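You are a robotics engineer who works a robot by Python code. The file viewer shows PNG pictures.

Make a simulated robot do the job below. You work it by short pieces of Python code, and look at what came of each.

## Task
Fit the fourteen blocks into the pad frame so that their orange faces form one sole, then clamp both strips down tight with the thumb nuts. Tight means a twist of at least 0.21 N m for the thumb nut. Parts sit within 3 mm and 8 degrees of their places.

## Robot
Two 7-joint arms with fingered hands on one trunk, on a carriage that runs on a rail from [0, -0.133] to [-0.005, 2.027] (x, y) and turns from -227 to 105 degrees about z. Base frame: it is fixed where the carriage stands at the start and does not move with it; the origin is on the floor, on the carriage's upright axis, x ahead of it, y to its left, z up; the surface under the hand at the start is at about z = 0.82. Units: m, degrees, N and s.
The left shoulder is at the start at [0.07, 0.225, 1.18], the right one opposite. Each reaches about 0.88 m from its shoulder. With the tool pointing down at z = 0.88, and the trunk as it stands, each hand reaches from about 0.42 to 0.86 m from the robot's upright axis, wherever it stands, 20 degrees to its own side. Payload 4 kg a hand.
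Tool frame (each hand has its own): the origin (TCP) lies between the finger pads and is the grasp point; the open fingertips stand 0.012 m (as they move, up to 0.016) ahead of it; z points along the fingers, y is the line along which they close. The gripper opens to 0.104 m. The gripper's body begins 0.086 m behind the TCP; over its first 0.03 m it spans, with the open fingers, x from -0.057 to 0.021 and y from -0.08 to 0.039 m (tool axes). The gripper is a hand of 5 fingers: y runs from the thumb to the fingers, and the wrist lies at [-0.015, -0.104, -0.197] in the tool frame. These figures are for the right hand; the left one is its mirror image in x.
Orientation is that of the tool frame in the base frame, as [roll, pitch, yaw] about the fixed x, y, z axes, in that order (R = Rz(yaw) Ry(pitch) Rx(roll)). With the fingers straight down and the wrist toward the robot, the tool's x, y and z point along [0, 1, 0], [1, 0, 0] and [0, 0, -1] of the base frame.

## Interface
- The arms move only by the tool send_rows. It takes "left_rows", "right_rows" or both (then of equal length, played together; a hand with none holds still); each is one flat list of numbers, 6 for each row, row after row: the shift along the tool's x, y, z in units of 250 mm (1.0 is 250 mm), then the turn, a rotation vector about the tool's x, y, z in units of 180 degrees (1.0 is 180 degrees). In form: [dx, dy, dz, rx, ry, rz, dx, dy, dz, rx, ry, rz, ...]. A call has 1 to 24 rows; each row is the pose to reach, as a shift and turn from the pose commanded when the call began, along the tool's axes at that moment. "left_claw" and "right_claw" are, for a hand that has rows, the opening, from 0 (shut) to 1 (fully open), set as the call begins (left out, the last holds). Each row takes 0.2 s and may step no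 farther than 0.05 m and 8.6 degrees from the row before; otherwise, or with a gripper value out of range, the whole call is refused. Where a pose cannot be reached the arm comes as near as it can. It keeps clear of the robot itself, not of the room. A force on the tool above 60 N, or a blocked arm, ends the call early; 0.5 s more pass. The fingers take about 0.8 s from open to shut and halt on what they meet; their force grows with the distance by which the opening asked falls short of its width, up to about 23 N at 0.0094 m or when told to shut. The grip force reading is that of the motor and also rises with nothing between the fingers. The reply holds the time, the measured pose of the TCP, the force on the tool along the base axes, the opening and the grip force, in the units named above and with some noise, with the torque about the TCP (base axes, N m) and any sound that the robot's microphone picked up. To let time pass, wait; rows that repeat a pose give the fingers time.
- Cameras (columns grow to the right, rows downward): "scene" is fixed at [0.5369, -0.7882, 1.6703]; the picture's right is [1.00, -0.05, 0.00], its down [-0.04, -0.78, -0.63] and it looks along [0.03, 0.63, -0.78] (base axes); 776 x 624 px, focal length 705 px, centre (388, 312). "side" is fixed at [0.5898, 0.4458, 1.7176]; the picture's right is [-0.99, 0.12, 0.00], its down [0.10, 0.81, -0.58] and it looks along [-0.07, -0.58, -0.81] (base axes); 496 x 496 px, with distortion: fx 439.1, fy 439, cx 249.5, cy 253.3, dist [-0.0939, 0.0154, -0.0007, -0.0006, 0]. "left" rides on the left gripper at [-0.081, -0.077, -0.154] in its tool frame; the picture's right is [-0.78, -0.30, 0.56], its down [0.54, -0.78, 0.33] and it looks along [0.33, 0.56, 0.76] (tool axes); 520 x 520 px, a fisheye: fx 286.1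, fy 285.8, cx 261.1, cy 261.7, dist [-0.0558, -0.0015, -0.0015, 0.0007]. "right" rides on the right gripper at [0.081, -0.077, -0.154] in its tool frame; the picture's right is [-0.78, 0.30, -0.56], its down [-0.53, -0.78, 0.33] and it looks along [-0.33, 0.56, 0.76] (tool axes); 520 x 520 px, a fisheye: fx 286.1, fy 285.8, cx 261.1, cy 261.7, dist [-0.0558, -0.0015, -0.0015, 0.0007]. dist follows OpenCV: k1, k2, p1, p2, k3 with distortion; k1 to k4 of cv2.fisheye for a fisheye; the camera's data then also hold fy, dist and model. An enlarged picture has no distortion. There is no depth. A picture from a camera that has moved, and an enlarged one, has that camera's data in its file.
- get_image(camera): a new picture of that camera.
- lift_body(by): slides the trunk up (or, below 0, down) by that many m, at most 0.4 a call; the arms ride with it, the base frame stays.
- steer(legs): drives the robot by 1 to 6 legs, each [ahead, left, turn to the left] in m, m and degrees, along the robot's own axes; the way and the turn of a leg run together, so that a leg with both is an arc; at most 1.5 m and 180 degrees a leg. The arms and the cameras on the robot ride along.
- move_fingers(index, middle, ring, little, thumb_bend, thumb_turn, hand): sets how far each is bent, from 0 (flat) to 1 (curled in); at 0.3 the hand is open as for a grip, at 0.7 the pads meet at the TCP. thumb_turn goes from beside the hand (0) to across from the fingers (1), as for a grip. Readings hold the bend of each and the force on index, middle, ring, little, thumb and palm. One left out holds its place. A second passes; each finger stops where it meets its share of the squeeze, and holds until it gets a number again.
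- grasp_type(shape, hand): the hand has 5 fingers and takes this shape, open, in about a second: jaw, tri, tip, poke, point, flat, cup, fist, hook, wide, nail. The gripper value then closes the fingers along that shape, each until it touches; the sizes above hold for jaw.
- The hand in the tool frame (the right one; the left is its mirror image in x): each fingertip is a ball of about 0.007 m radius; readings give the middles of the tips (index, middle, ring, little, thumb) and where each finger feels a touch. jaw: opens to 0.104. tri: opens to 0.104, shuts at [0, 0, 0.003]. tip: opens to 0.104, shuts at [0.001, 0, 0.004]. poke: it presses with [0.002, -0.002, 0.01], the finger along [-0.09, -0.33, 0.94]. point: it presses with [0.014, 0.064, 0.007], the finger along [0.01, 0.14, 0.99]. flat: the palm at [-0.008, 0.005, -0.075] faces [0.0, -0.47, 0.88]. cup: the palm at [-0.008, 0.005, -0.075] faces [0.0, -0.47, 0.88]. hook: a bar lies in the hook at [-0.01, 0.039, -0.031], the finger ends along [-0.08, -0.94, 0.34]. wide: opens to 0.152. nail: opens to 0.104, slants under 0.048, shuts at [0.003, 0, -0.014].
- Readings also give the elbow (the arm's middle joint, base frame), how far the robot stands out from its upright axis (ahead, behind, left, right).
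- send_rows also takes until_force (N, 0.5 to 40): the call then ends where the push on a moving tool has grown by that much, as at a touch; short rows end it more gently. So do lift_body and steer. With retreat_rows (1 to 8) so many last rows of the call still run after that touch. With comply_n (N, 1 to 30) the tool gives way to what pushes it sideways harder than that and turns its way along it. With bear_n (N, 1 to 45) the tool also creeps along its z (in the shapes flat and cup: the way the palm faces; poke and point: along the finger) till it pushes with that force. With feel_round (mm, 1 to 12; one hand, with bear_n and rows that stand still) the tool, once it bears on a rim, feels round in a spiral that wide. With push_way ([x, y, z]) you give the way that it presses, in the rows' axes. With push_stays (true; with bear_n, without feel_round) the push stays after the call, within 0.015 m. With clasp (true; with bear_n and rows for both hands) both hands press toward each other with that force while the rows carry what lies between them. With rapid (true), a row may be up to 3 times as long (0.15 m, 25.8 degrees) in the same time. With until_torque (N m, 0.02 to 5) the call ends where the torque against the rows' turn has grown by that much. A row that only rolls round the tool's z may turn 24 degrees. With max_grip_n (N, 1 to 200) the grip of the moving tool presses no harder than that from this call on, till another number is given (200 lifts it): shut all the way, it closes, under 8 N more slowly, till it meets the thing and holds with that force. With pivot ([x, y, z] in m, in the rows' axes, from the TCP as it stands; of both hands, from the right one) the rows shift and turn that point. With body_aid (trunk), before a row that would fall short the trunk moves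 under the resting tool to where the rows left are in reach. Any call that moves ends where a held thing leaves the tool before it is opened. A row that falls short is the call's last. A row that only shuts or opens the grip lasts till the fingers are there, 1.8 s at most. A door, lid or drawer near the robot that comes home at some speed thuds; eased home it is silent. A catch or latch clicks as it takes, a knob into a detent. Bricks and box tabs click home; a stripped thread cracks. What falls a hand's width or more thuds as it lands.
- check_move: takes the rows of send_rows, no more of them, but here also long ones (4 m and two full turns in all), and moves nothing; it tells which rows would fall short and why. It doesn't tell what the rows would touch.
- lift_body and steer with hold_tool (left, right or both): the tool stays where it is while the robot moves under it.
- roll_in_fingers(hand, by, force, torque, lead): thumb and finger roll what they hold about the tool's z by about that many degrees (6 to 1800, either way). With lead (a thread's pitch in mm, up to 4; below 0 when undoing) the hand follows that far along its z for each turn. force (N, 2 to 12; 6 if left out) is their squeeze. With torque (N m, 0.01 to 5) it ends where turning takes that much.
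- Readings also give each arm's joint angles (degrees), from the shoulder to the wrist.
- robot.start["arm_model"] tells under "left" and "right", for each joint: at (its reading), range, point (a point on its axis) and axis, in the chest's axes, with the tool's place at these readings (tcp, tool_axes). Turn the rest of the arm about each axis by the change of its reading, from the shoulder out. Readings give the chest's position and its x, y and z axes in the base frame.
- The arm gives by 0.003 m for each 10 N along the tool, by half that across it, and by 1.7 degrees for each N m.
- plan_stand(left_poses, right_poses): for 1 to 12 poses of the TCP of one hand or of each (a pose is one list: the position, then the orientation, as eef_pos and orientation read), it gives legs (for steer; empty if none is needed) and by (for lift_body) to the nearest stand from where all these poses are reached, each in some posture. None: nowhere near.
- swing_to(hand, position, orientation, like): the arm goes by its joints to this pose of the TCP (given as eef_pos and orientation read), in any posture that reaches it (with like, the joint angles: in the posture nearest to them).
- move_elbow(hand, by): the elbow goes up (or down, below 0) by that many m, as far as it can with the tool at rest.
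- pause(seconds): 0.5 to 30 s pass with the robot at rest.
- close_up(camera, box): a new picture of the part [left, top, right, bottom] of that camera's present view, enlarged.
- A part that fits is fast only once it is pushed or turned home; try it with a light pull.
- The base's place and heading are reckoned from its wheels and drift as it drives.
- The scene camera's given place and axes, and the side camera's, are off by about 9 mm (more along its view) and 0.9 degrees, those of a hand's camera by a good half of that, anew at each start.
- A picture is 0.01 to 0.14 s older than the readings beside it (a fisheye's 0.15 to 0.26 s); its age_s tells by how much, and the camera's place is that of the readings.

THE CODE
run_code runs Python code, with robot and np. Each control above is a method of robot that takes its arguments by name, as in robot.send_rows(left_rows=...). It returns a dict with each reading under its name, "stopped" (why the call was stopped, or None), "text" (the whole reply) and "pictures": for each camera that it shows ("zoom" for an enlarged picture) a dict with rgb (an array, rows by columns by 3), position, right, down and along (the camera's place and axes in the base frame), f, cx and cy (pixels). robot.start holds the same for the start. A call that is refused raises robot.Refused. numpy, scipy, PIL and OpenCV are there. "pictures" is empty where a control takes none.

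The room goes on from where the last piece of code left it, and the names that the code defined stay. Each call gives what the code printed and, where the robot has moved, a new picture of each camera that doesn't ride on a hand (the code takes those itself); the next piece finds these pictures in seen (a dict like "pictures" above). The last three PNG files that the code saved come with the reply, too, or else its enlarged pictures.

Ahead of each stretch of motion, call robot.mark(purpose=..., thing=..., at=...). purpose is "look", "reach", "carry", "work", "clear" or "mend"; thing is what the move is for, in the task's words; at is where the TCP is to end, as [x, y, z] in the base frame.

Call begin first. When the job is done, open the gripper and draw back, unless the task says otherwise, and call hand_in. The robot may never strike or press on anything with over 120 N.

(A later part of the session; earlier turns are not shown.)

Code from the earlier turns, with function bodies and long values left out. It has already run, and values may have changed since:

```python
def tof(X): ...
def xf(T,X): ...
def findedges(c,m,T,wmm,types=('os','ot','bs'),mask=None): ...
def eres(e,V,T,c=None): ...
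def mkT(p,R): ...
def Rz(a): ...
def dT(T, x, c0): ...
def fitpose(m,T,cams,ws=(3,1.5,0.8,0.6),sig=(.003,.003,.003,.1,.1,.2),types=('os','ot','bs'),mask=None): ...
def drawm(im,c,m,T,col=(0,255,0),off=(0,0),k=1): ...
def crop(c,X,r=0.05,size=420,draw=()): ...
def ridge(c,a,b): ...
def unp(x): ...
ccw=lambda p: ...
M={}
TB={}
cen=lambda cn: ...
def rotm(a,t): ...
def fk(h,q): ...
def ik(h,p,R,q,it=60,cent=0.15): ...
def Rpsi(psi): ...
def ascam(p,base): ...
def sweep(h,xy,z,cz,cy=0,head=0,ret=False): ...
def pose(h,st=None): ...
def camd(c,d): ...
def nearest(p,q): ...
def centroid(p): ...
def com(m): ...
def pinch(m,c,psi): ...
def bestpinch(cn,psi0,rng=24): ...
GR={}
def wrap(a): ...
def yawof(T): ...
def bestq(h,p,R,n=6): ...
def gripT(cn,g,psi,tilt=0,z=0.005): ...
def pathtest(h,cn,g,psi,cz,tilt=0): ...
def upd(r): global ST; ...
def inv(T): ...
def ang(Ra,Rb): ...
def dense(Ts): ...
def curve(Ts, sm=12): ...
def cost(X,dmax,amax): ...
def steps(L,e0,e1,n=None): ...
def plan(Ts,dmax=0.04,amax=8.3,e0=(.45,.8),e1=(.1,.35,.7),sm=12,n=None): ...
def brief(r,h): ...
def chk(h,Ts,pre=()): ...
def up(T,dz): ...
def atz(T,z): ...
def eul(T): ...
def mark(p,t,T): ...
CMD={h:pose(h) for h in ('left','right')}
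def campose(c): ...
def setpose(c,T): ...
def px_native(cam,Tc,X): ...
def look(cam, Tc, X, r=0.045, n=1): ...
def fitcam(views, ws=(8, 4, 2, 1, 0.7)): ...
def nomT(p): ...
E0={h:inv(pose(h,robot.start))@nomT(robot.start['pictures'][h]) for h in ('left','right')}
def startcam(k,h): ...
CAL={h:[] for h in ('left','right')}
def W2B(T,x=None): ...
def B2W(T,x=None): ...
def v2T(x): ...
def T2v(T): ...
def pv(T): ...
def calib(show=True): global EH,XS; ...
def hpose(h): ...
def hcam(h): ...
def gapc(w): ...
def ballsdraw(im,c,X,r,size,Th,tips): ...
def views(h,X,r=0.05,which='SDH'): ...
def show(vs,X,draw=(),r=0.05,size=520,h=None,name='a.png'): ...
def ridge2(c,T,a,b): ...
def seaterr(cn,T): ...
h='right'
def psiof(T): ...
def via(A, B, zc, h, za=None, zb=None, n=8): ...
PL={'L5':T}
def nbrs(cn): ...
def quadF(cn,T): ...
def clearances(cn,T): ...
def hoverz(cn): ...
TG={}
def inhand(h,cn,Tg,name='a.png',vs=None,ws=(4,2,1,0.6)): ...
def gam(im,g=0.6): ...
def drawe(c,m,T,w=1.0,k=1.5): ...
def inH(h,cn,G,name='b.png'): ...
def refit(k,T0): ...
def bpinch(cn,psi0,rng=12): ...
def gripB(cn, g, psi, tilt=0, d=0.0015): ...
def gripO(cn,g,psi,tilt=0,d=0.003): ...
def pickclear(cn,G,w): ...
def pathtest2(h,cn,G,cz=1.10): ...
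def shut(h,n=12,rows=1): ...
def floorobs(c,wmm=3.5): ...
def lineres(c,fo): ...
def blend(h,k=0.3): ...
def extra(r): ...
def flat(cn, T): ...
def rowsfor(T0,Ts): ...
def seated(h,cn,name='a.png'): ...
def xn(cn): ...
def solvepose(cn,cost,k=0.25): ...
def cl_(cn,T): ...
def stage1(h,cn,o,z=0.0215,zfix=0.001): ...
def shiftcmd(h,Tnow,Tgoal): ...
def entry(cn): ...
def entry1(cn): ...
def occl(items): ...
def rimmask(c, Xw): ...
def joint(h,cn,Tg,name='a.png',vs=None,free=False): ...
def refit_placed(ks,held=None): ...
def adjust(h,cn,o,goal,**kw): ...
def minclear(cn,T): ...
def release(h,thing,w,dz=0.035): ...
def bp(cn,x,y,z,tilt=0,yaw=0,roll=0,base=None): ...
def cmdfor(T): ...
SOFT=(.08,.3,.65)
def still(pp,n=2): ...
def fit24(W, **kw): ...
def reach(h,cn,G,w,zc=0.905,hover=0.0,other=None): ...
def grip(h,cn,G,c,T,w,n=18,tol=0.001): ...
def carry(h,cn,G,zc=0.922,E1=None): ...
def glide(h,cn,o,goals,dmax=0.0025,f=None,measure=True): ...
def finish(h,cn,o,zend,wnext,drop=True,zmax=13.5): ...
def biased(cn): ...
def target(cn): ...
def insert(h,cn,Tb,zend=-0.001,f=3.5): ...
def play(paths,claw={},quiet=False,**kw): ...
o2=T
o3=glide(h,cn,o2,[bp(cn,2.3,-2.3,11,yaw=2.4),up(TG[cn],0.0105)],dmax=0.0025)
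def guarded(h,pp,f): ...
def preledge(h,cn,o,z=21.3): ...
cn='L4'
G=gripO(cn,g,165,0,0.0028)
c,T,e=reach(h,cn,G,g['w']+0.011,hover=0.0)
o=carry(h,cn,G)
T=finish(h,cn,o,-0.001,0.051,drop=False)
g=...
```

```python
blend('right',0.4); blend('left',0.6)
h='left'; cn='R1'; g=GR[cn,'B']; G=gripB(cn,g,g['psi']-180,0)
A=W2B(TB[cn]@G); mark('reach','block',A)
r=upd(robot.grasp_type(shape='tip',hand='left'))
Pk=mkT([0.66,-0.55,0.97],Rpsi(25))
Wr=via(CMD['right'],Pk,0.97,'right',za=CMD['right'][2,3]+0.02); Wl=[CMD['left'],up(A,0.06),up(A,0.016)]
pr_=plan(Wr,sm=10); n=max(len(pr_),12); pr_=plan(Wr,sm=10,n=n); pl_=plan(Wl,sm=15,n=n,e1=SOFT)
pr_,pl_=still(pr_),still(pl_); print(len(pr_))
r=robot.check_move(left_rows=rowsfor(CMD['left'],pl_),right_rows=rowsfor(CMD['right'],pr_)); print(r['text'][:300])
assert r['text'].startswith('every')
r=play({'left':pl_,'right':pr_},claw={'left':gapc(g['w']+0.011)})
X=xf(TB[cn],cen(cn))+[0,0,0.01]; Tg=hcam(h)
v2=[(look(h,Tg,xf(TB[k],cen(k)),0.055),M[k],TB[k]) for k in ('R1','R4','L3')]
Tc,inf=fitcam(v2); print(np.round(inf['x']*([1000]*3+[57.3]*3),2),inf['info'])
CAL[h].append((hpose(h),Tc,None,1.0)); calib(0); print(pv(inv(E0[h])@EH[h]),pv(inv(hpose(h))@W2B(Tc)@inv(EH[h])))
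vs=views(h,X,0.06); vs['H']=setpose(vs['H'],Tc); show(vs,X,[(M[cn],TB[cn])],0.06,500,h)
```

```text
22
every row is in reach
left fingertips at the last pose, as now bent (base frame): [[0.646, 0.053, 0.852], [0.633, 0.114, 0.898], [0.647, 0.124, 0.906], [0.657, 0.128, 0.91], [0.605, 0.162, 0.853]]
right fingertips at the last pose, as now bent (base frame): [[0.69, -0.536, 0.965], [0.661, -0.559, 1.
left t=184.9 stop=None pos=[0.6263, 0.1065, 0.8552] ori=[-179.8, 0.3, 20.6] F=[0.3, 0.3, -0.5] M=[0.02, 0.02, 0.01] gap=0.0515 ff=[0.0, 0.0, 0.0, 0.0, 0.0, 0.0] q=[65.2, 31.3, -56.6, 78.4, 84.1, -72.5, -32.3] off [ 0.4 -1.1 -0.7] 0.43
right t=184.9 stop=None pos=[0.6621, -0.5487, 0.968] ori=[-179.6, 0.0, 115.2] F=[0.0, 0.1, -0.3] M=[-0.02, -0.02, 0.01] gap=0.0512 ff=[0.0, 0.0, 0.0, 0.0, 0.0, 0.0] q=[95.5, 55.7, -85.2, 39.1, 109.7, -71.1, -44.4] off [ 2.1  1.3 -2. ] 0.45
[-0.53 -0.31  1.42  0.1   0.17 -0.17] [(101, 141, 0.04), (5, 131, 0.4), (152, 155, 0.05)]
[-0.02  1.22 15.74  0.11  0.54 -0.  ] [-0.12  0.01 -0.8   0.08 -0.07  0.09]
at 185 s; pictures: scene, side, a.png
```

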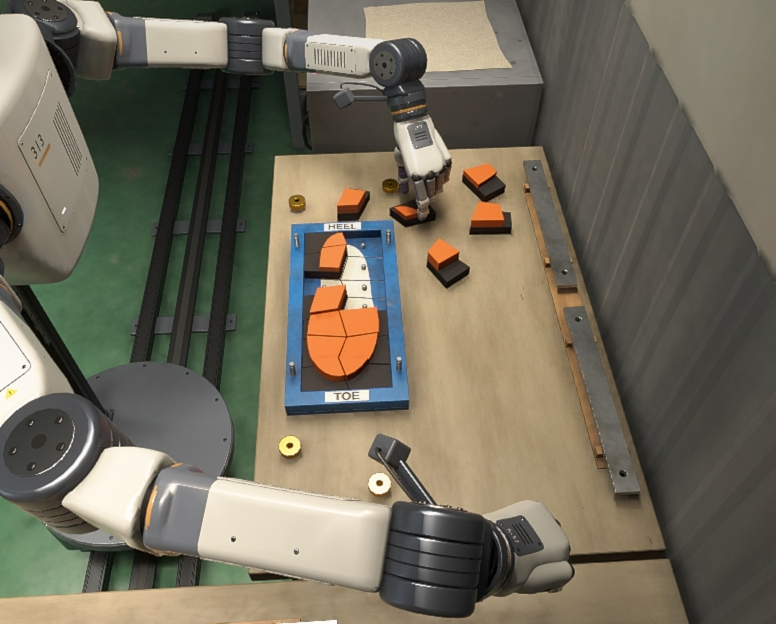

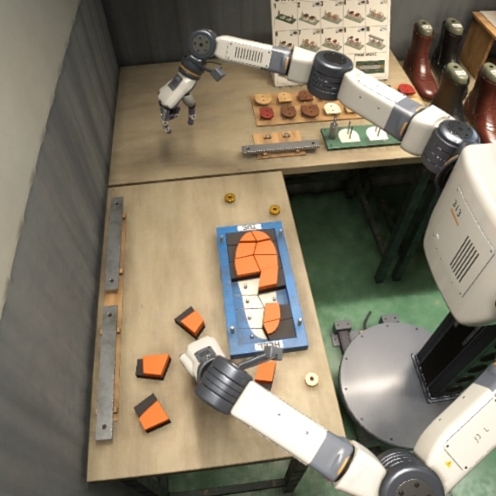

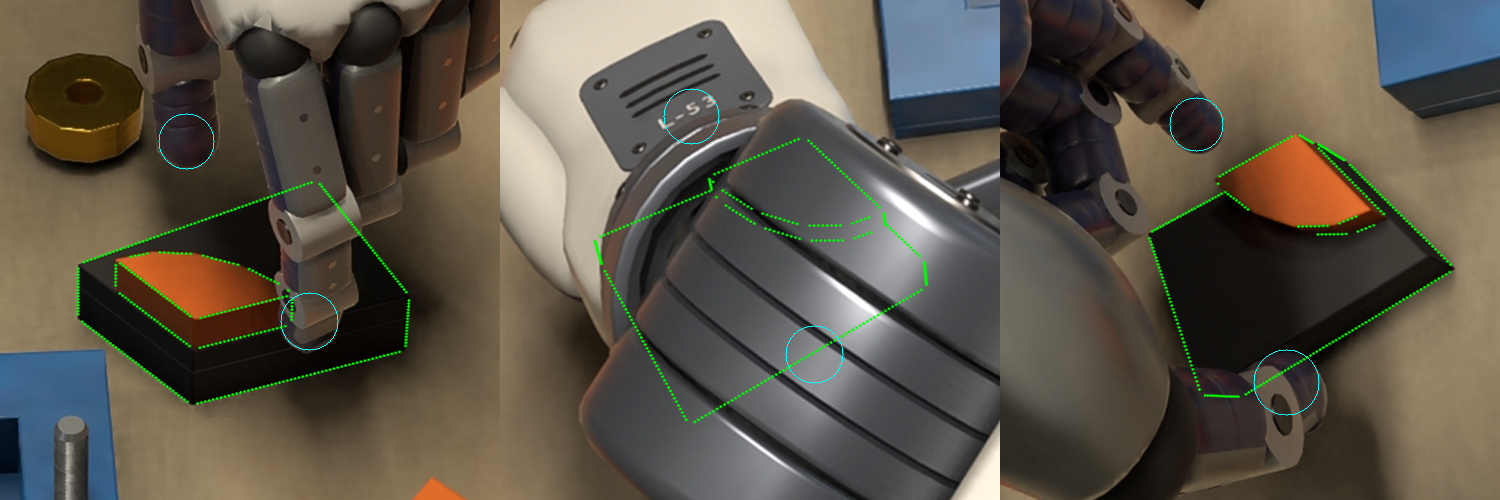

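```python
refit_placed(list(PL)); print(cl_(cn,entry(cn)))
A=W2B(TB[cn]@G); r=play({h:plan([CMD[h],A],dmax=0.008,e0=(.7,),e1=(.4,))})
r=shut(h,13); assert abs(r[h+'_finger_gap']-(g['w']-0.0065))<0.0045
o=carry(h,cn,G,E1=bp(cn,2.5,0,0))
```

```text
L5 [0.67 0.69 1.08] -> [ 0.68  0.24 -0.16] [(42, 184, 0.01), (37, 212, 0.02)] [0.03 0.05 0.12]
R5 [-0.09  0.56  0.25] -> [-0.1   0.55  0.28] [(57, 200, 0.03), (62, 166, 0.04)] [0.08 0.04 0.1 ]
L1 [ 0.7  -0.2   0.87] -> [ 0.56  0.07 -0.1 ] [(47, 169, 0.05), (46, 168, 0.06)] [0.04 0.06 0.2 ]
R7 [ 0.3  -0.25  0.64] -> [ 0.05 -0.31  0.52] [(33, 187, 0.06), (36, 159, 0.07)] [0.05 0.05 0.2 ]
L7 [0.19 0.14 0.99] -> [0.1  0.35 0.55] [(29, 148, 0.07), (46, 194, 0.06)] [0.05 0.05 0.18]
R6 [-0.38  0.27  1.68] -> [-0.36  0.23  1.63] [(24, 196, 0.1), (42, 203, 0.03)] [0.05 0.06 0.19]
L6 [ 0.47  0.33 -0.28] -> [ 0.52 -0.1   0.03] [(42, 205, 0.05), (47, 188, 0.02)] [0.04 0.05 0.12]
L2 [-0.35  0.48  0.47] -> [-0.39  0.5   0.42] [(98, 212, 0.09), (70, 189, 0.09)] [0.03 0.04 0.1 ]
L4 [-0.22 -0.69 -0.34] -> [-0.22 -0.66 -0.29] [(104, 227, 0.03), (64, 164, 0.05)] [0.03 0.03 0.07]
([-0.08, -0.33, -0.33], [('L1', [0.8, 0.7]), ('w', [0.8, 0.7]), ('w', [1.3, 1.1])])
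left t=185.8 stop=None pos=[0.6257, 0.1075, 0.8387] ori=[-179.8, 0.3, 20.6] F=[0.2, 0.7, 0.2] M=[0.03, 0.0, 0.05] gap=0.0515 ff=[0.0, 0.1, 0.0, 0.0, 0.0, 0.1] q=[63.6, 31.3, -56.8, 78.2, 83.5, -71.1, -33.2] off [-0.3  0.  -1. ] 0.42
left t=187.0 stop=None pos=[0.6258, 0.1077, 0.8384] ori=[-179.8, 0.3, 20.6] F=[-0.4, -1.1, 0.3] M=[0.0, -0.01, 0.04] gap=0.0379 ff=[10.1, 0.1, 0.0, 0.0, 10.1, 0.0] q=[63.6, 31.3, -56.8, 78.2, 83.5, -71.1, -33.2] off [-0.2  0.2 -1.3] 0.42
left t=189.3 stop=None pos=[0.5388, 0.0308, 0.8815] ori=[179.9, 0.1, -3.2] F=[0.2, 0.4, -1.2] M=[0.04, 0.04, -0.04] gap=0.0349 ff=[11.8, 0.0, 0.0, 0.0, 11.7, 0.0] q=[65.9, 26.8, -57.9, 89.0, 90.7, -80.0, -39.1] off [-0.3  0.1  2. ] 0.33
block [ 3.61 -1.   33.71  0.18 -0.15  0.35] S,D,H,floor,lm [(61, 0.05), (10, 0.61), (86, 0.03), (46, 0.02), (118, 0.07)] inhand [ 1.8  0.4 -0.   0.1 -0.2  0.6] hand [-0.5 -1.4  0.9  0.1 -0.  -0. ]
([3.61, -1.0, 0.35], [('L1', [3.8, 4.2]), ('w', [-3.1, -2.8]), ('w', [1.6, 2.2])])
at 189 s; pictures: scene, side, a.png
```

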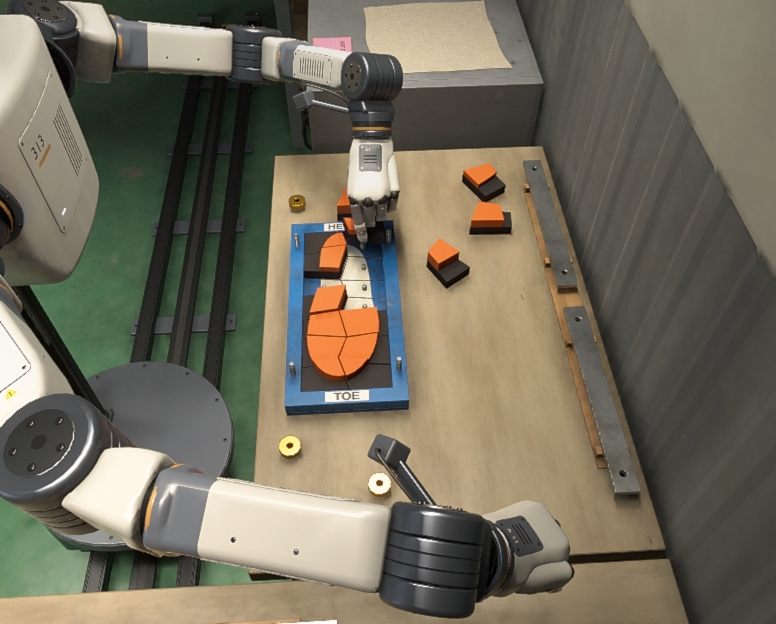

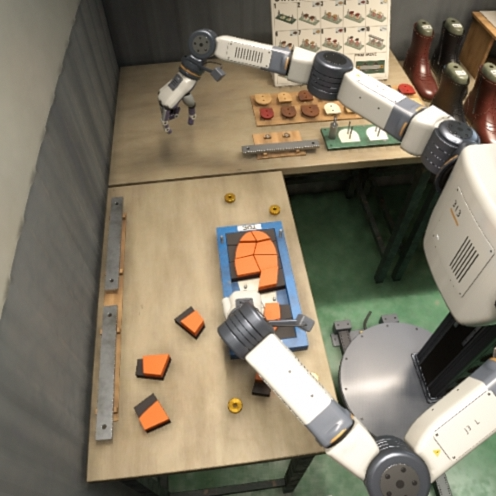

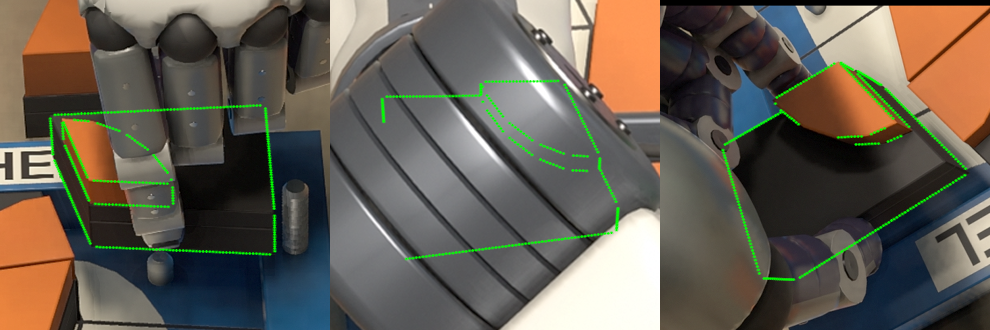

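```python
def dipin(h,cn,o,y=0.0,xo=2.0,xi=-0.9,zl=15.0,yaw=0.0,y1=None):
    s=1 if cn[0]=='R' else -1; z0=seaterr(cn,o['F'])[2]; y1=y if y1 is None else y1
    goals=[bp(cn,s*(xo+0.7),y1,z0-0.5,-s*2,yaw),bp(cn,s*(xo+0.5),y1,23,-s*5,yaw),bp(cn,s*xo,y,18.3,-s*5,yaw),bp(cn,s*xi,y,18.0,-s*3.5,yaw),bp(cn,s*(xi+0.3),y,zl,0,yaw)]
    W=[CMD[h]]+[shiftcmd(h,o['F'],g) for g in goals]; pp=[]
    for a,b,dm in zip(W,W[1:],(.003,.004,.002,.002,.0015)): pp+=plan([a,b],dmax=dm,amax=1.8,e0=(),e1=(),sm=0)
    r=guarded(h,still(pp),4.5); o1=joint(h,cn,B2W(hpose(h))@inv(o['G'])); o1['stopped']=r['stopped']; print(cl_(cn,o1['F'])); return o1
o1=dipin(h,cn,o,y=-1.1,xo=2.2,xi=-0.6,yaw=-0.2)
e=seaterr(cn,o1['F'])
if not o1['stopped'] and abs(e[4])<2 and e[2]<16: T=finish(h,cn,o1,0.006,0.049,zmax=14)
```

```text
left t=192.0 stop=stopped in row 11 (left hand): the force on the tool changed by as much as was asked; the commanded pose now lies on the row's line, as far along as the tool got pos=[0.5347, 0.031, 0.8655] ori=[-179.9, -3.9, -3.5] F=[0.5, 0.3, 1.2] M=[0.08, 0.02, -0.02] gap=0.035 ff=[12.1, 0.1, 0.0, 0.1, 12.2, 0.0] q=[63.4, 28.8, -58.3, 93.2, 87.2, -76.6, -39.9] off [-0.5  0.3  4.2] 4.07
block [ 0.23  0.85 18.    0.47  0.11 -0.65] S,D,H,floor,lm [(66, 0.09), (7, 0.48), (77, 0.09), (35, 0.02), (121, 0.08)] inhand [ 0.2  0.2  0.4  0.5  4.3 -0.7] hand [ 0.4  0.1  0.5 -0.  -0.4  0.1]
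([0.23, 0.85, -0.65], [('L1', [1.5, 1.3]), ('w', [0.7, 0.2]), ('w', [0.3, -0.3])])
at 192 s; pictures: scene, side, a.png
```

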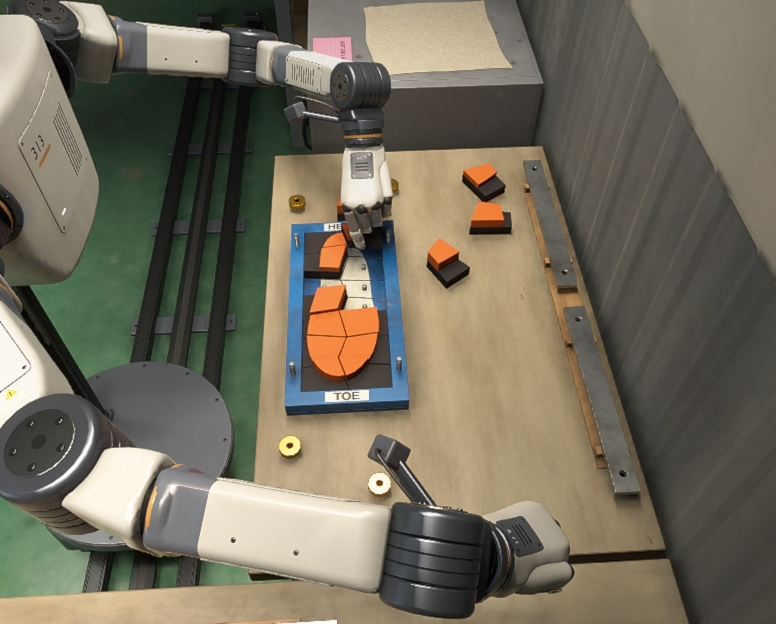

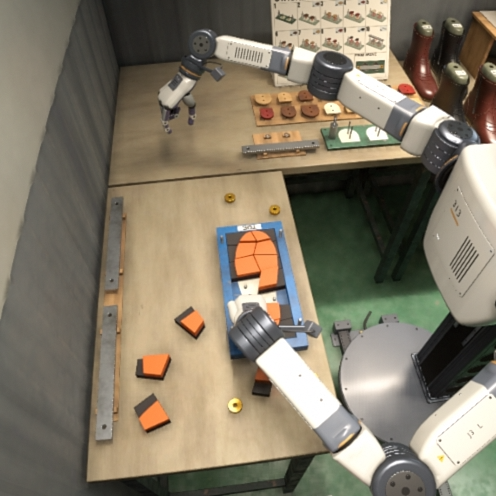

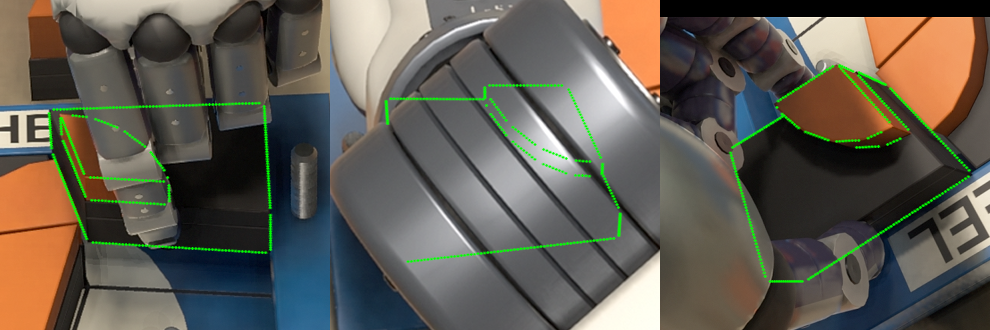

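```python
def freeo(o1,Gfree):
    # the pose that the block would have in the present hand pose if nothing pushed on it
    return dict(F=o1['F']@o1['G']@inv(Gfree),G=Gfree)
of=freeo(o1,o['G']); print(seaterr(cn,of['F']))
o2=glide(h,cn,of,[up(of['F'],0.004),bp(cn,2.0,-1.2,22.5,-4.5,-0.2)],dmax=0.002); print(cl_(cn,o2['F']))
```

```text
[ 1.14  0.56 17.67 -0.04 -4.2   0.04]
left t=193.4 stop=None pos=[0.5335, 0.0279, 0.8701] ori=[180.0, -3.4, -3.6] F=[0.1, -0.1, -0.3] M=[-0.01, -0.01, 0.02] gap=0.035 ff=[11.9, 0.0, 0.1, 0.0, 11.8, 0.0] q=[63.9, 28.2, -58.3, 92.9, 87.5, -77.3, -39.3] off [-1.  -1.1  1.1] 0.3
block [ 0.28 -2.22 21.98  0.14 -3.06 -0.64] S,D,H,floor,lm [(57, 0.05), (10, 0.59), (72, 0.05), (36, 0.03), (107, 0.09)] inhand [ 0.5 -0.3 -0.5 -0.1  0.6 -0.5] hand [-0.4  0.2  0.5  0.3  0.   0. ]
([0.28, -2.22, -0.64], [('L1', [0.8, 0.5]), ('w', [0.7, 0.3]), ('w', [3.4, 2.8])])
at 193 s; pictures: scene, side, a.png
```

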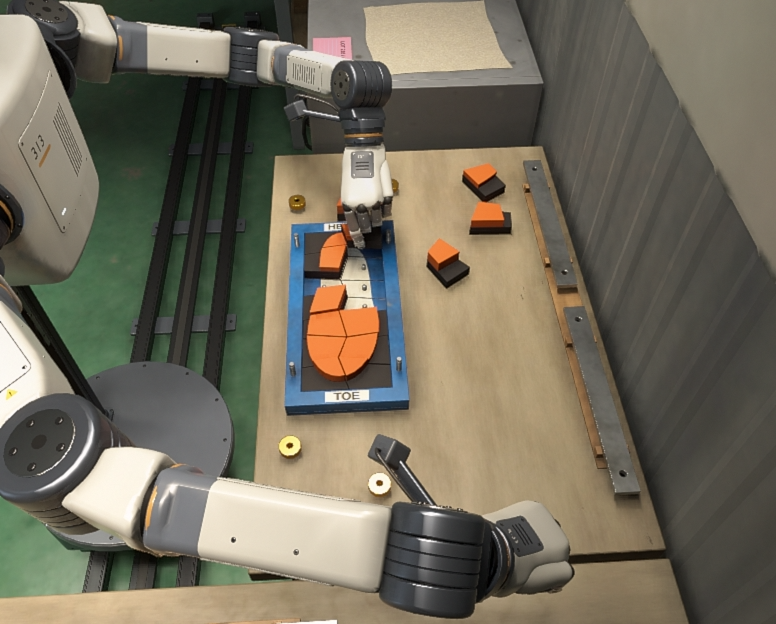

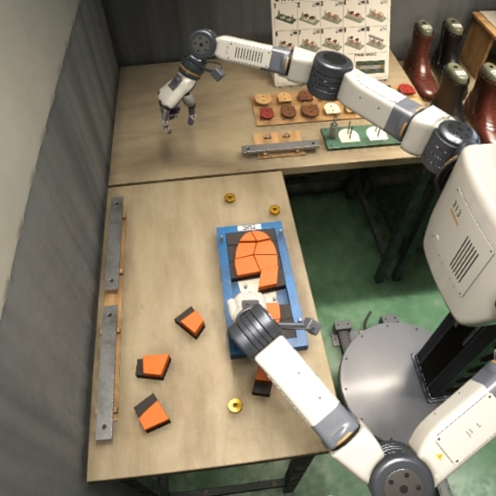

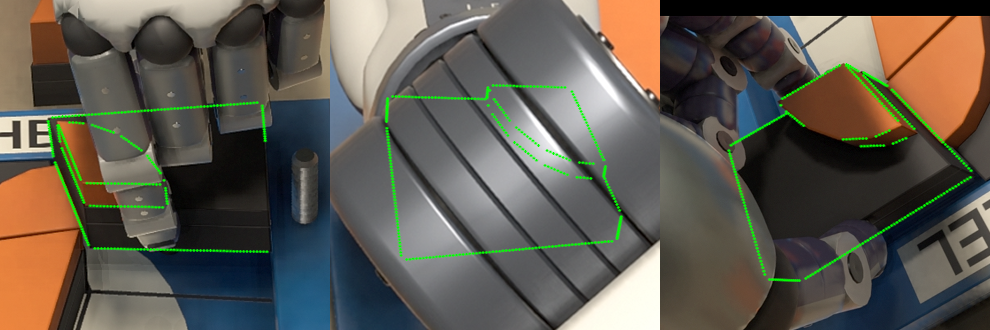

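```python
def dip2(h,cn,o,y=0.0,xo=2.0,xi=-0.9,zl=15.0,yaw=0.0,tilt=5):
    s=1 if cn[0]=='R' else -1
    goals=[bp(cn,s*xo,y,21.8,-s*tilt,yaw),bp(cn,s*xo,y,18.3,-s*tilt,yaw),bp(cn,s*xi,y,18.0,-s*tilt*0.7,yaw),bp(cn,s*(xi+0.3),y,zl,0,yaw)]
    W=[CMD[h]]+[shiftcmd(h,o['F'],g) for g in goals]; pp=[]
    for a,b,dm in zip(W,W[1:],(.002,.0015,.002,.0015)): pp+=plan([a,b],dmax=dm,amax=1.8,e0=(),e1=(),sm=0)
    r=guarded(h,still(pp),4.5); o1=joint(h,cn,B2W(hpose(h))@inv(o['G'])); o1['stopped']=r['stopped']; print(cl_(cn,o1['F'])); return o1
o1=dip2(h,cn,o2,y=-1.2,xo=1.9,xi=-0.6,yaw=-0.2)
e=seaterr(cn,o1['F'])
if not o1['stopped'] and abs(e[4])<2 and e[2]<16.5: T=finish(h,cn,o1,0.006,0.049,zmax=14)
```

```text
left t=196.0 stop=None pos=[0.5337, 0.0294, 0.8642] ori=[179.7, -0.3, -3.5] F=[0.0, 0.1, 0.5] M=[0.05, -0.07, -0.01] gap=0.0349 ff=[11.9, 0.0, 0.0, 0.0, 11.9, 0.0] q=[63.6, 27.5, -58.0, 90.1, 89.5, -78.6, -40.0] off [-1.  -0.3  1.7] 0.31
block [-0.18  0.05 16.22  0.21  0.03 -0.49] S,D,H,floor,lm [(65, 0.04), (2, 0.53), (67, 0.04), (36, 0.03), (106, 0.04)] inhand [-0.1  0.2  0.2  0.5  0.2 -0.1] hand [ 0.2  1.1  0.9  0.  -0.2  0. ]
([-0.18, 0.05, -0.49], [('L1', [0.8, 0.7]), ('w', [1.0, 0.7]), ('w', [1.0, 0.6])])
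left t=198.7 stop=stopped in row 11 (left hand): the force on the tool changed by as much as was asked; the commanded pose now lies on the row's line, as far along as the tool got pos=[0.5343, 0.0305, 0.8608] ori=[179.3, -0.8, -3.0] F=[1.2, 0.1, 0.4] M=[0.06, -0.03, 0.02] gap=0.0349 ff=[11.8, 0.1, 0.0, 0.0, 12.5, 0.0] q=[62.7, 27.9, -57.9, 91.0, 88.6, -77.5, -39.8] off [-0.2  1.   8. ] 0.38
block bottom about 12.8 mm
block [-0.41 -0.75 11.23 -0.33 -2.08  0.28] S,D,H,floor,lm [(52, 0.06), (3, 0.74), (48, 0.05), (32, 0.02), (106, 0.05)] inhand [-0.3  0.5  0.8 -0.2 -2.   0.4] hand [-0.7 -0.6  1.   0.  -0.   0. ]
block [-0.67  0.59 -0.08  1.11  0.17 -0.1 ] S,D,H,floor,lm [(51, 0.1), (0, 0), (30, 0.09), (44, 0.02), (105, 0.06)] inhand [-0.6  0.3 -0.1  1.1  0.2 -0.1] hand [ 0.7  0.   0.1  0.  -0.2  0.1]
SEATED R1
at 201 s; pictures: scene, side, b.png, a.png
```

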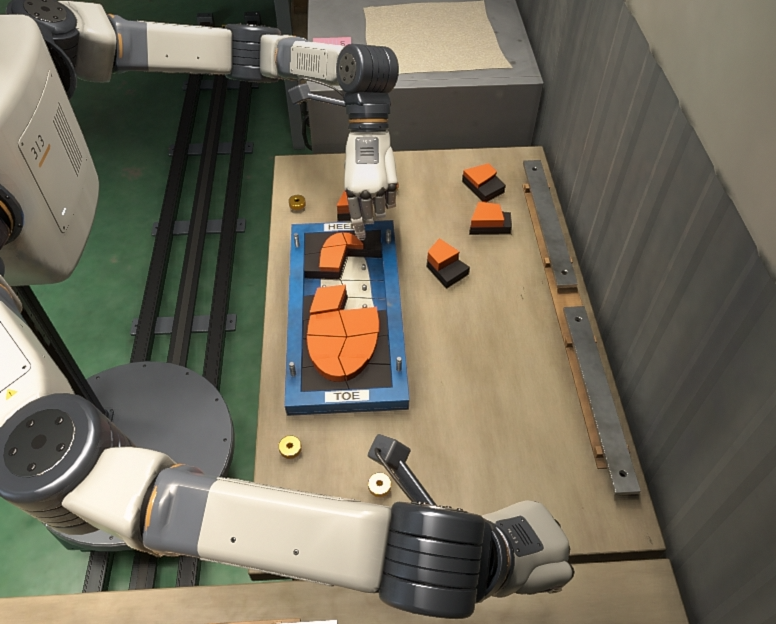

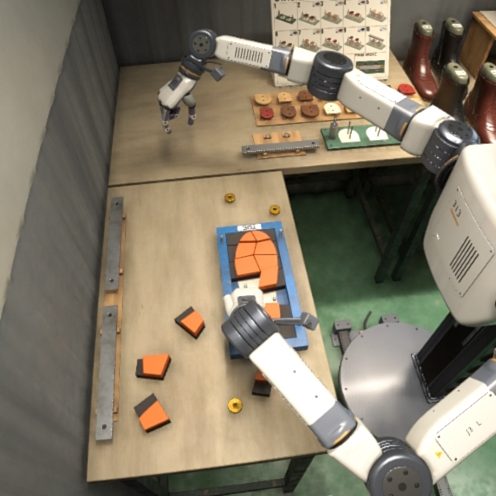

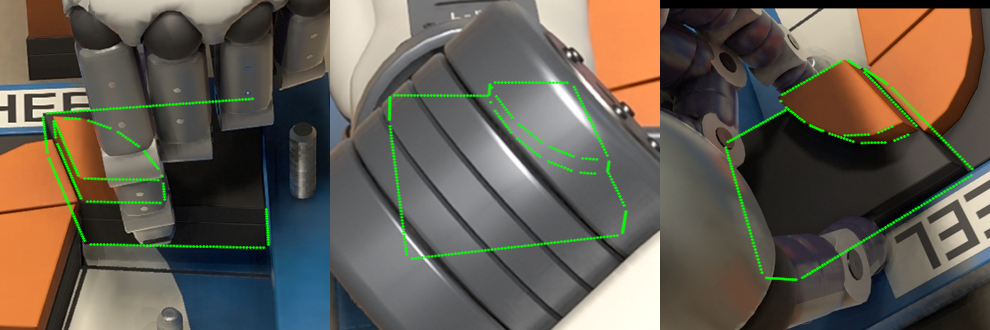

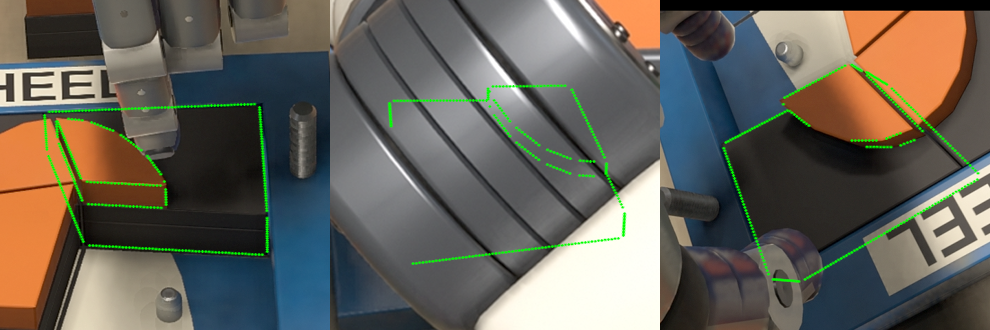

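```python
cn='R2'; g=pinch(M[cn],com(M[cn]),-3); print(g['ang'],g['w'],g['edge']); G=gripO(cn,g,-3,0,0.001); print(pickclear(cn,G,g['w']+0.01),pathtest2(h,cn,G))
c,T,e=reach(h,cn,G,g['w']+0.011,hover=0.001)
assert np.abs(e).max()<0.004
grip(h,cn,G,c,T,g['w'],12)
refit_placed(['L1','R1','L2']); print(cl_(cn,entry(cn)))
o=carry(h,cn,G,E1=bp(cn,2.0,-2.0,0))
```

```text
(np.float64(10.173281003135221), np.float64(11.194333082854234)) 0.037467647987540584 0.021580238454829096
[('index', np.float64(51.6), 'R4'), ('thumb', np.float64(101.2), 'R4')] pick -60 margins 28/15/21 el 30
left t=203.4 stop=None pos=[0.7516, 0.184, 0.8558] ori=[-179.9, -0.3, 29.5] F=[0.2, 0.0, 0.1] M=[0.01, 0.01, -0.02] gap=0.049 ff=[0.0, 0.0, 0.1, 0.0, 0.1, 0.1] q=[76.7, 16.7, -51.5, 30.2, 83.6, -73.2, -56.4] off [-2.2 -0.9  5. ] 0.47
grip error in block axes [-1.21 -0.66  3.63] [(180, 232, 0.05)] [-0.21 -1.22 -0.38  0.05  0.04 -0.02]
left t=205.1 stop=None pos=[0.7538, 0.1845, 0.851] ori=[-179.9, -0.3, 29.5] F=[0.7, -0.9, 0.4] M=[0.0, 0.02, -0.01] gap=0.0329 ff=[10.5, 0.1, 0.0, 0.0, 9.0, 0.0] q=[76.9, 15.8, -51.4, 28.1, 83.6, -72.7, -57.6] off [-0.5  0.5  3.4] 0.33
L1 [ 0.56  0.07 -0.1 ] -> [ 0.26 -0.02 -0.07] [(33, 169, 0.02), (35, 168, 0.09)] [0.05 0.05 0.22]
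R1 [-0.61  0.16 -0.1 ] -> [-0.7   0.05 -0.38] [(50, 179, 0.06), (42, 124, 0.18)] [0.06 0.06 0.21]
L2 [-0.39  0.5   0.42] -> [-0.39  0.49  0.44] [(96, 212, 0.08), (70, 189, 0.08)] [0.03 0.04 0.1 ]
([-0.67, -0.77, 0.04], [('L2', [1.6, 1.2]), ('w', [1.2, 1.3]), ('R1', [1.7, 2.0])])
left t=208.3 stop=None pos=[0.5263, -0.0192, 0.8923] ori=[-179.8, 0.2, 86.9] F=[0.5, 0.2, 0.5] M=[-0.01, 0.0, 0.01] gap=0.0323 ff=[10.7, 0.1, 0.1, 0.0, 10.7, 0.0] q=[70.5, 17.1, -70.9, 108.7, 38.7, -100.1, 73.8] off [-0.8 -0.4  2.6] 0.28
block [ 0.47 -1.62 33.71 -0.04  0.04  0.47] S,D,H,floor,lm [(126, 0.08), (61, 0.04), (167, 0.06), (56, 0.03), (143, 0.15)] inhand [-1.  -0.1  0.5  0.3 -0.1  0.4] hand [ 0.   0.8 -0.1 -0.3 -0.   0.1]
([0.47, -1.62, 0.47], [('L2', [2.7, 2.8]), ('w', [-0.1, 0.4]), ('R1', [2.2, 2.9])])
at 208 s; pictures: scene, side, c.png, a.png
```

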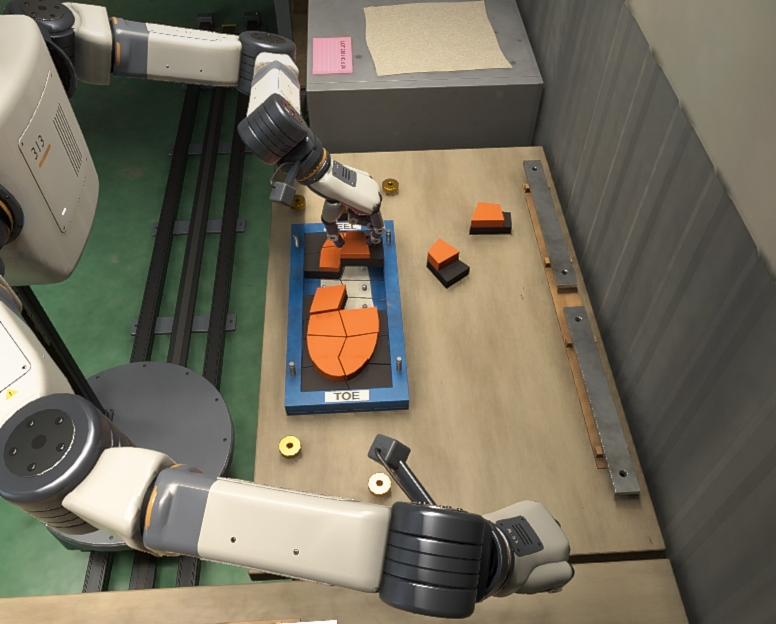

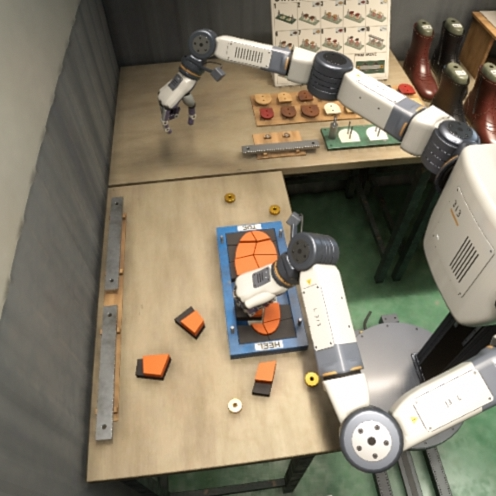

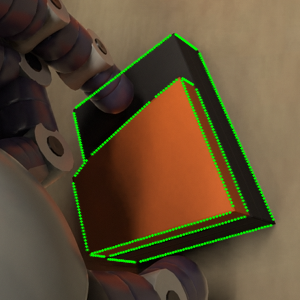

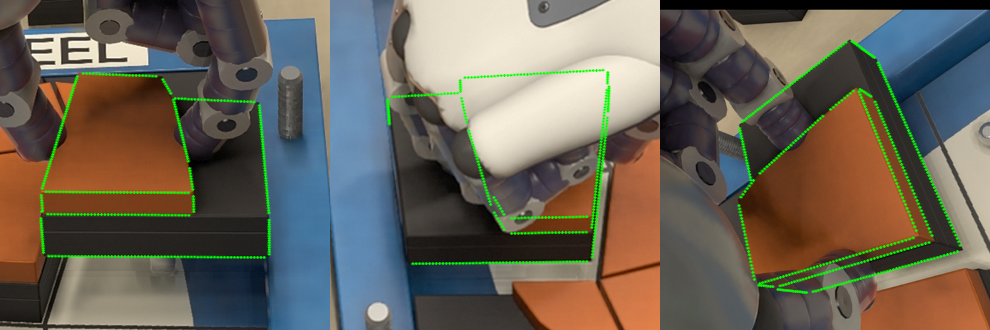

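```python
blend(h,0.4)
o1=preledge(h,cn,o)
if not o1['stopped']: T=finish(h,cn,o1,0.006,0.053,zmax=14)
```

```text
left t=210.3 stop=None pos=[0.5255, -0.0171, 0.8783] ori=[-179.8, 0.2, 86.9] F=[0.7, -0.1, -0.6] M=[0.03, 0.02, 0.01] gap=0.0311 ff=[10.8, 0.0, 0.1, 0.0, 10.4, 0.0] q=[69.1, 17.4, -71.8, 108.6, 37.2, -98.9, 74.1] off [ 0.   1.  -0.5] 0.43
block [ 0.25 -1.81 19.52  0.03  0.11 -0.24] S,D,H,floor,lm [(121, 0.13), (41, 0.3), (158, 0.13), (40, 0.08), (138, 0.2)] inhand [-0.  -0.2  0.1 -0.1  0.1 -0.5] hand [ 0.9 -0.9 -1.5 -0.  -0.1  0. ]
([0.25, -1.81, -0.24], [('L2', [2.8, 2.2]), ('w', [0.4, 0.3]), ('R1', [2.7, 2.8])])
left t=213.0 stop=stopped in row 9 (left hand): the force on the tool changed by as much as was asked; the commanded pose now lies on the row's line, as far along as the tool got pos=[0.5242, -0.0162, 0.8674] ori=[-179.8, 0.2, 86.9] F=[0.2, 0.7, 0.3] M=[0.02, 0.04, 0.02] gap=0.031 ff=[10.8, 0.0, 0.0, 0.1, 12.1, 0.0] q=[68.0, 18.0, -72.3, 108.7, 36.2, -98.0, 74.1] off [-0.8 -0.1  2.3] 0.3
block bottom about 8.6 mm
block [-0.25 -0.09  8.76 -0.35  0.48 -0.14] S,D,H,floor,lm [(117, 0.09), (16, 0.17), (126, 0.08), (40, 0.03), (110, 0.2)] inhand [ 0.1 -0.5 -0.7 -0.3  0.4  0.1] hand [ 1.3  0.2 -0.2 -0.1 -0.   0. ]
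block [-0.72  0.47  0.    0.78 -0.18 -1.87] S,D,H,floor,lm [(62, 0.09), (27, 0.38), (86, 0.03), (41, 0.02), (106, 0.14)] inhand [-0.8  0.3  0.   0.8 -0.2 -1.9] hand [ 0.7 -0.7 -3.5 -0.  -0.   0. ]
SEATED R2
at 215 s; pictures: scene, side, b.png, a.png
```

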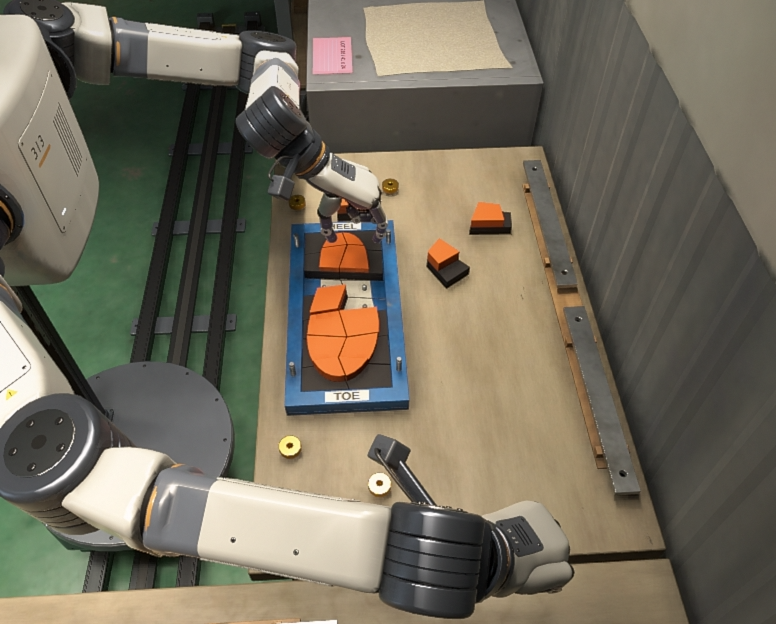

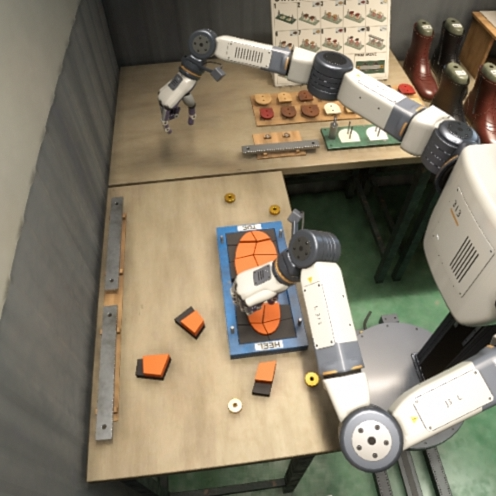

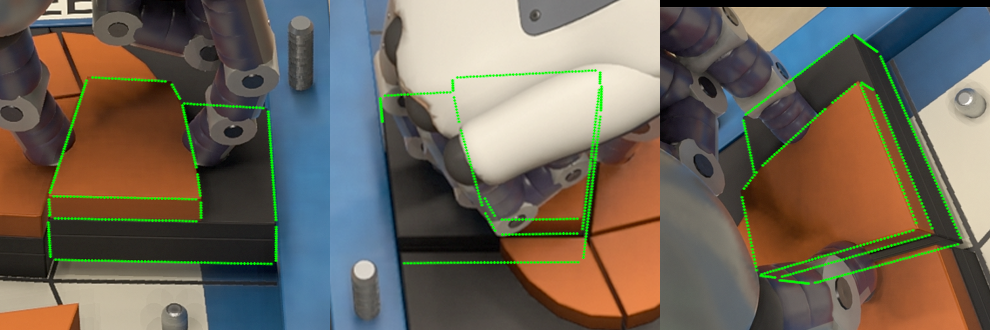

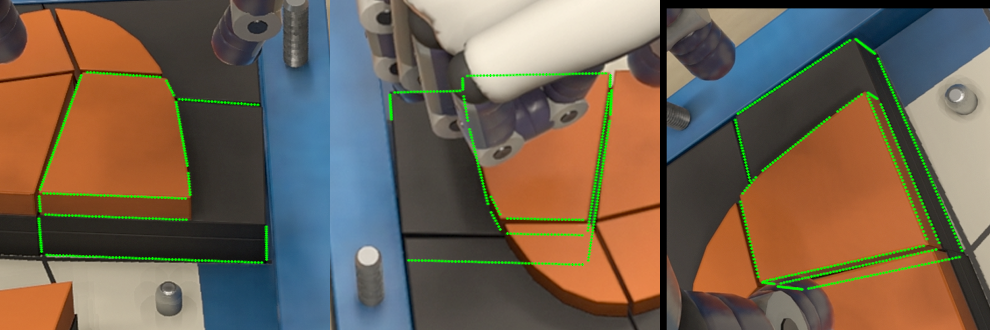

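```python
cn='R4'; g=pinch(M[cn],com(M[cn]),-89); print(g['ang'],g['w'],g['edge']); G=gripO(cn,g,-89,22,0.002)
c,T,e=reach(h,cn,G,g['w']+0.011)
assert np.abs(e).max()<0.0045
grip(h,cn,G,c,T,g['w'],12)
refit_placed(['R2','L2','L4','R5']); print(cl_(cn,entry(cn)))
o=carry(h,cn,G,E1=bp(cn,2.0,2.0,0))
```

```text
(np.float64(3.065447192463229), np.float64(7.792498322332084)) 0.04121328347967725 0.01734452579682461
left t=218.6 stop=None pos=[0.7547, 0.0771, 0.855] ori=[-180.0, -22.4, -5.2] F=[0.0, 0.6, 0.4] M=[-0.01, -0.03, 0.04] gap=0.0527 ff=[0.0, 0.0, 0.1, 0.1, 0.0, 0.1] q=[75.4, 12.0, -58.6, 37.3, 92.0, -67.5, -88.3] off [ 1.5 -1.   0.6] 0.39
grip error in block axes [ 2.55 -1.86 -0.64] [(146, 200, 0.04)] [-1.36  1.46  1.07  0.58  0.32  0.24]
left t=220.7 stop=None pos=[0.7518, 0.079, 0.8553] ori=[180.0, -22.3, -5.3] F=[0.6, -0.7, 0.4] M=[0.0, 0.02, -0.02] gap=0.0361 ff=[10.8, 0.1, 0.0, 0.0, 10.7, 0.0] q=[75.0, 13.1, -58.6, 39.4, 91.8, -67.6, -87.3] off [ 0.5 -0.9  0.1] 0.21
R2 [-0.79  0.17 -1.87] -> [-0.82 -0.   -1.95] [(62, 161, 0.05), (58, 173, 0.1)] [0.06 0.04 0.13]
L2 [-0.39  0.49  0.44] -> [-0.48  0.5  -0.01] [(71, 212, 0.08), (50, 192, 0.07)] [0.04 0.04 0.12]
L4 [-0.22 -0.66 -0.29] -> [-0.22 -0.66 -0.28] [(104, 227, 0.03), (64, 164, 0.04)] [0.03 0.03 0.07]
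R5 [-0.1   0.55  0.28] -> [-0.1   0.55  0.28] [(57, 200, 0.03), (62, 166, 0.04)] [0.08 0.04 0.1 ]
([-0.28, 0.79, 0.09], [('L4', [0.7, 1.0]), ('R5', [1.4, 1.0]), ('w', [0.8, 0.9])])
left t=223.7 stop=None pos=[0.5332, -0.0965, 0.8995] ori=[-179.7, -22.1, 0.3] F=[0.6, 0.3, -1.7] M=[-0.02, -0.01, -0.02] gap=0.0361 ff=[10.8, 0.0, 0.0, 0.0, 10.8, 0.0] q=[72.9, 16.9, -71.9, 99.4, 64.3, -64.5, -17.9] off [1.  0.5 0.4] 0.64
block [ 3.28  3.17 35.6   0.19  0.47  0.17] S,D,H,floor,lm [(104, 0.05), (77, 0.17), (119, 0.04), (40, 0.05), (296, 0.08)] inhand [ 0.8  0.8 -0.5 -0.1  0.6  0.6] hand [-0.  -0.1 -1.   0.1 -0.  -0. ]
([3.28, 3.17, 0.17], [('L4', [3.4, 3.8]), ('R5', [3.4, 3.1]), ('w', [-2.8, -2.7])])
at 224 s; pictures: scene, side, c.png, a.png
```

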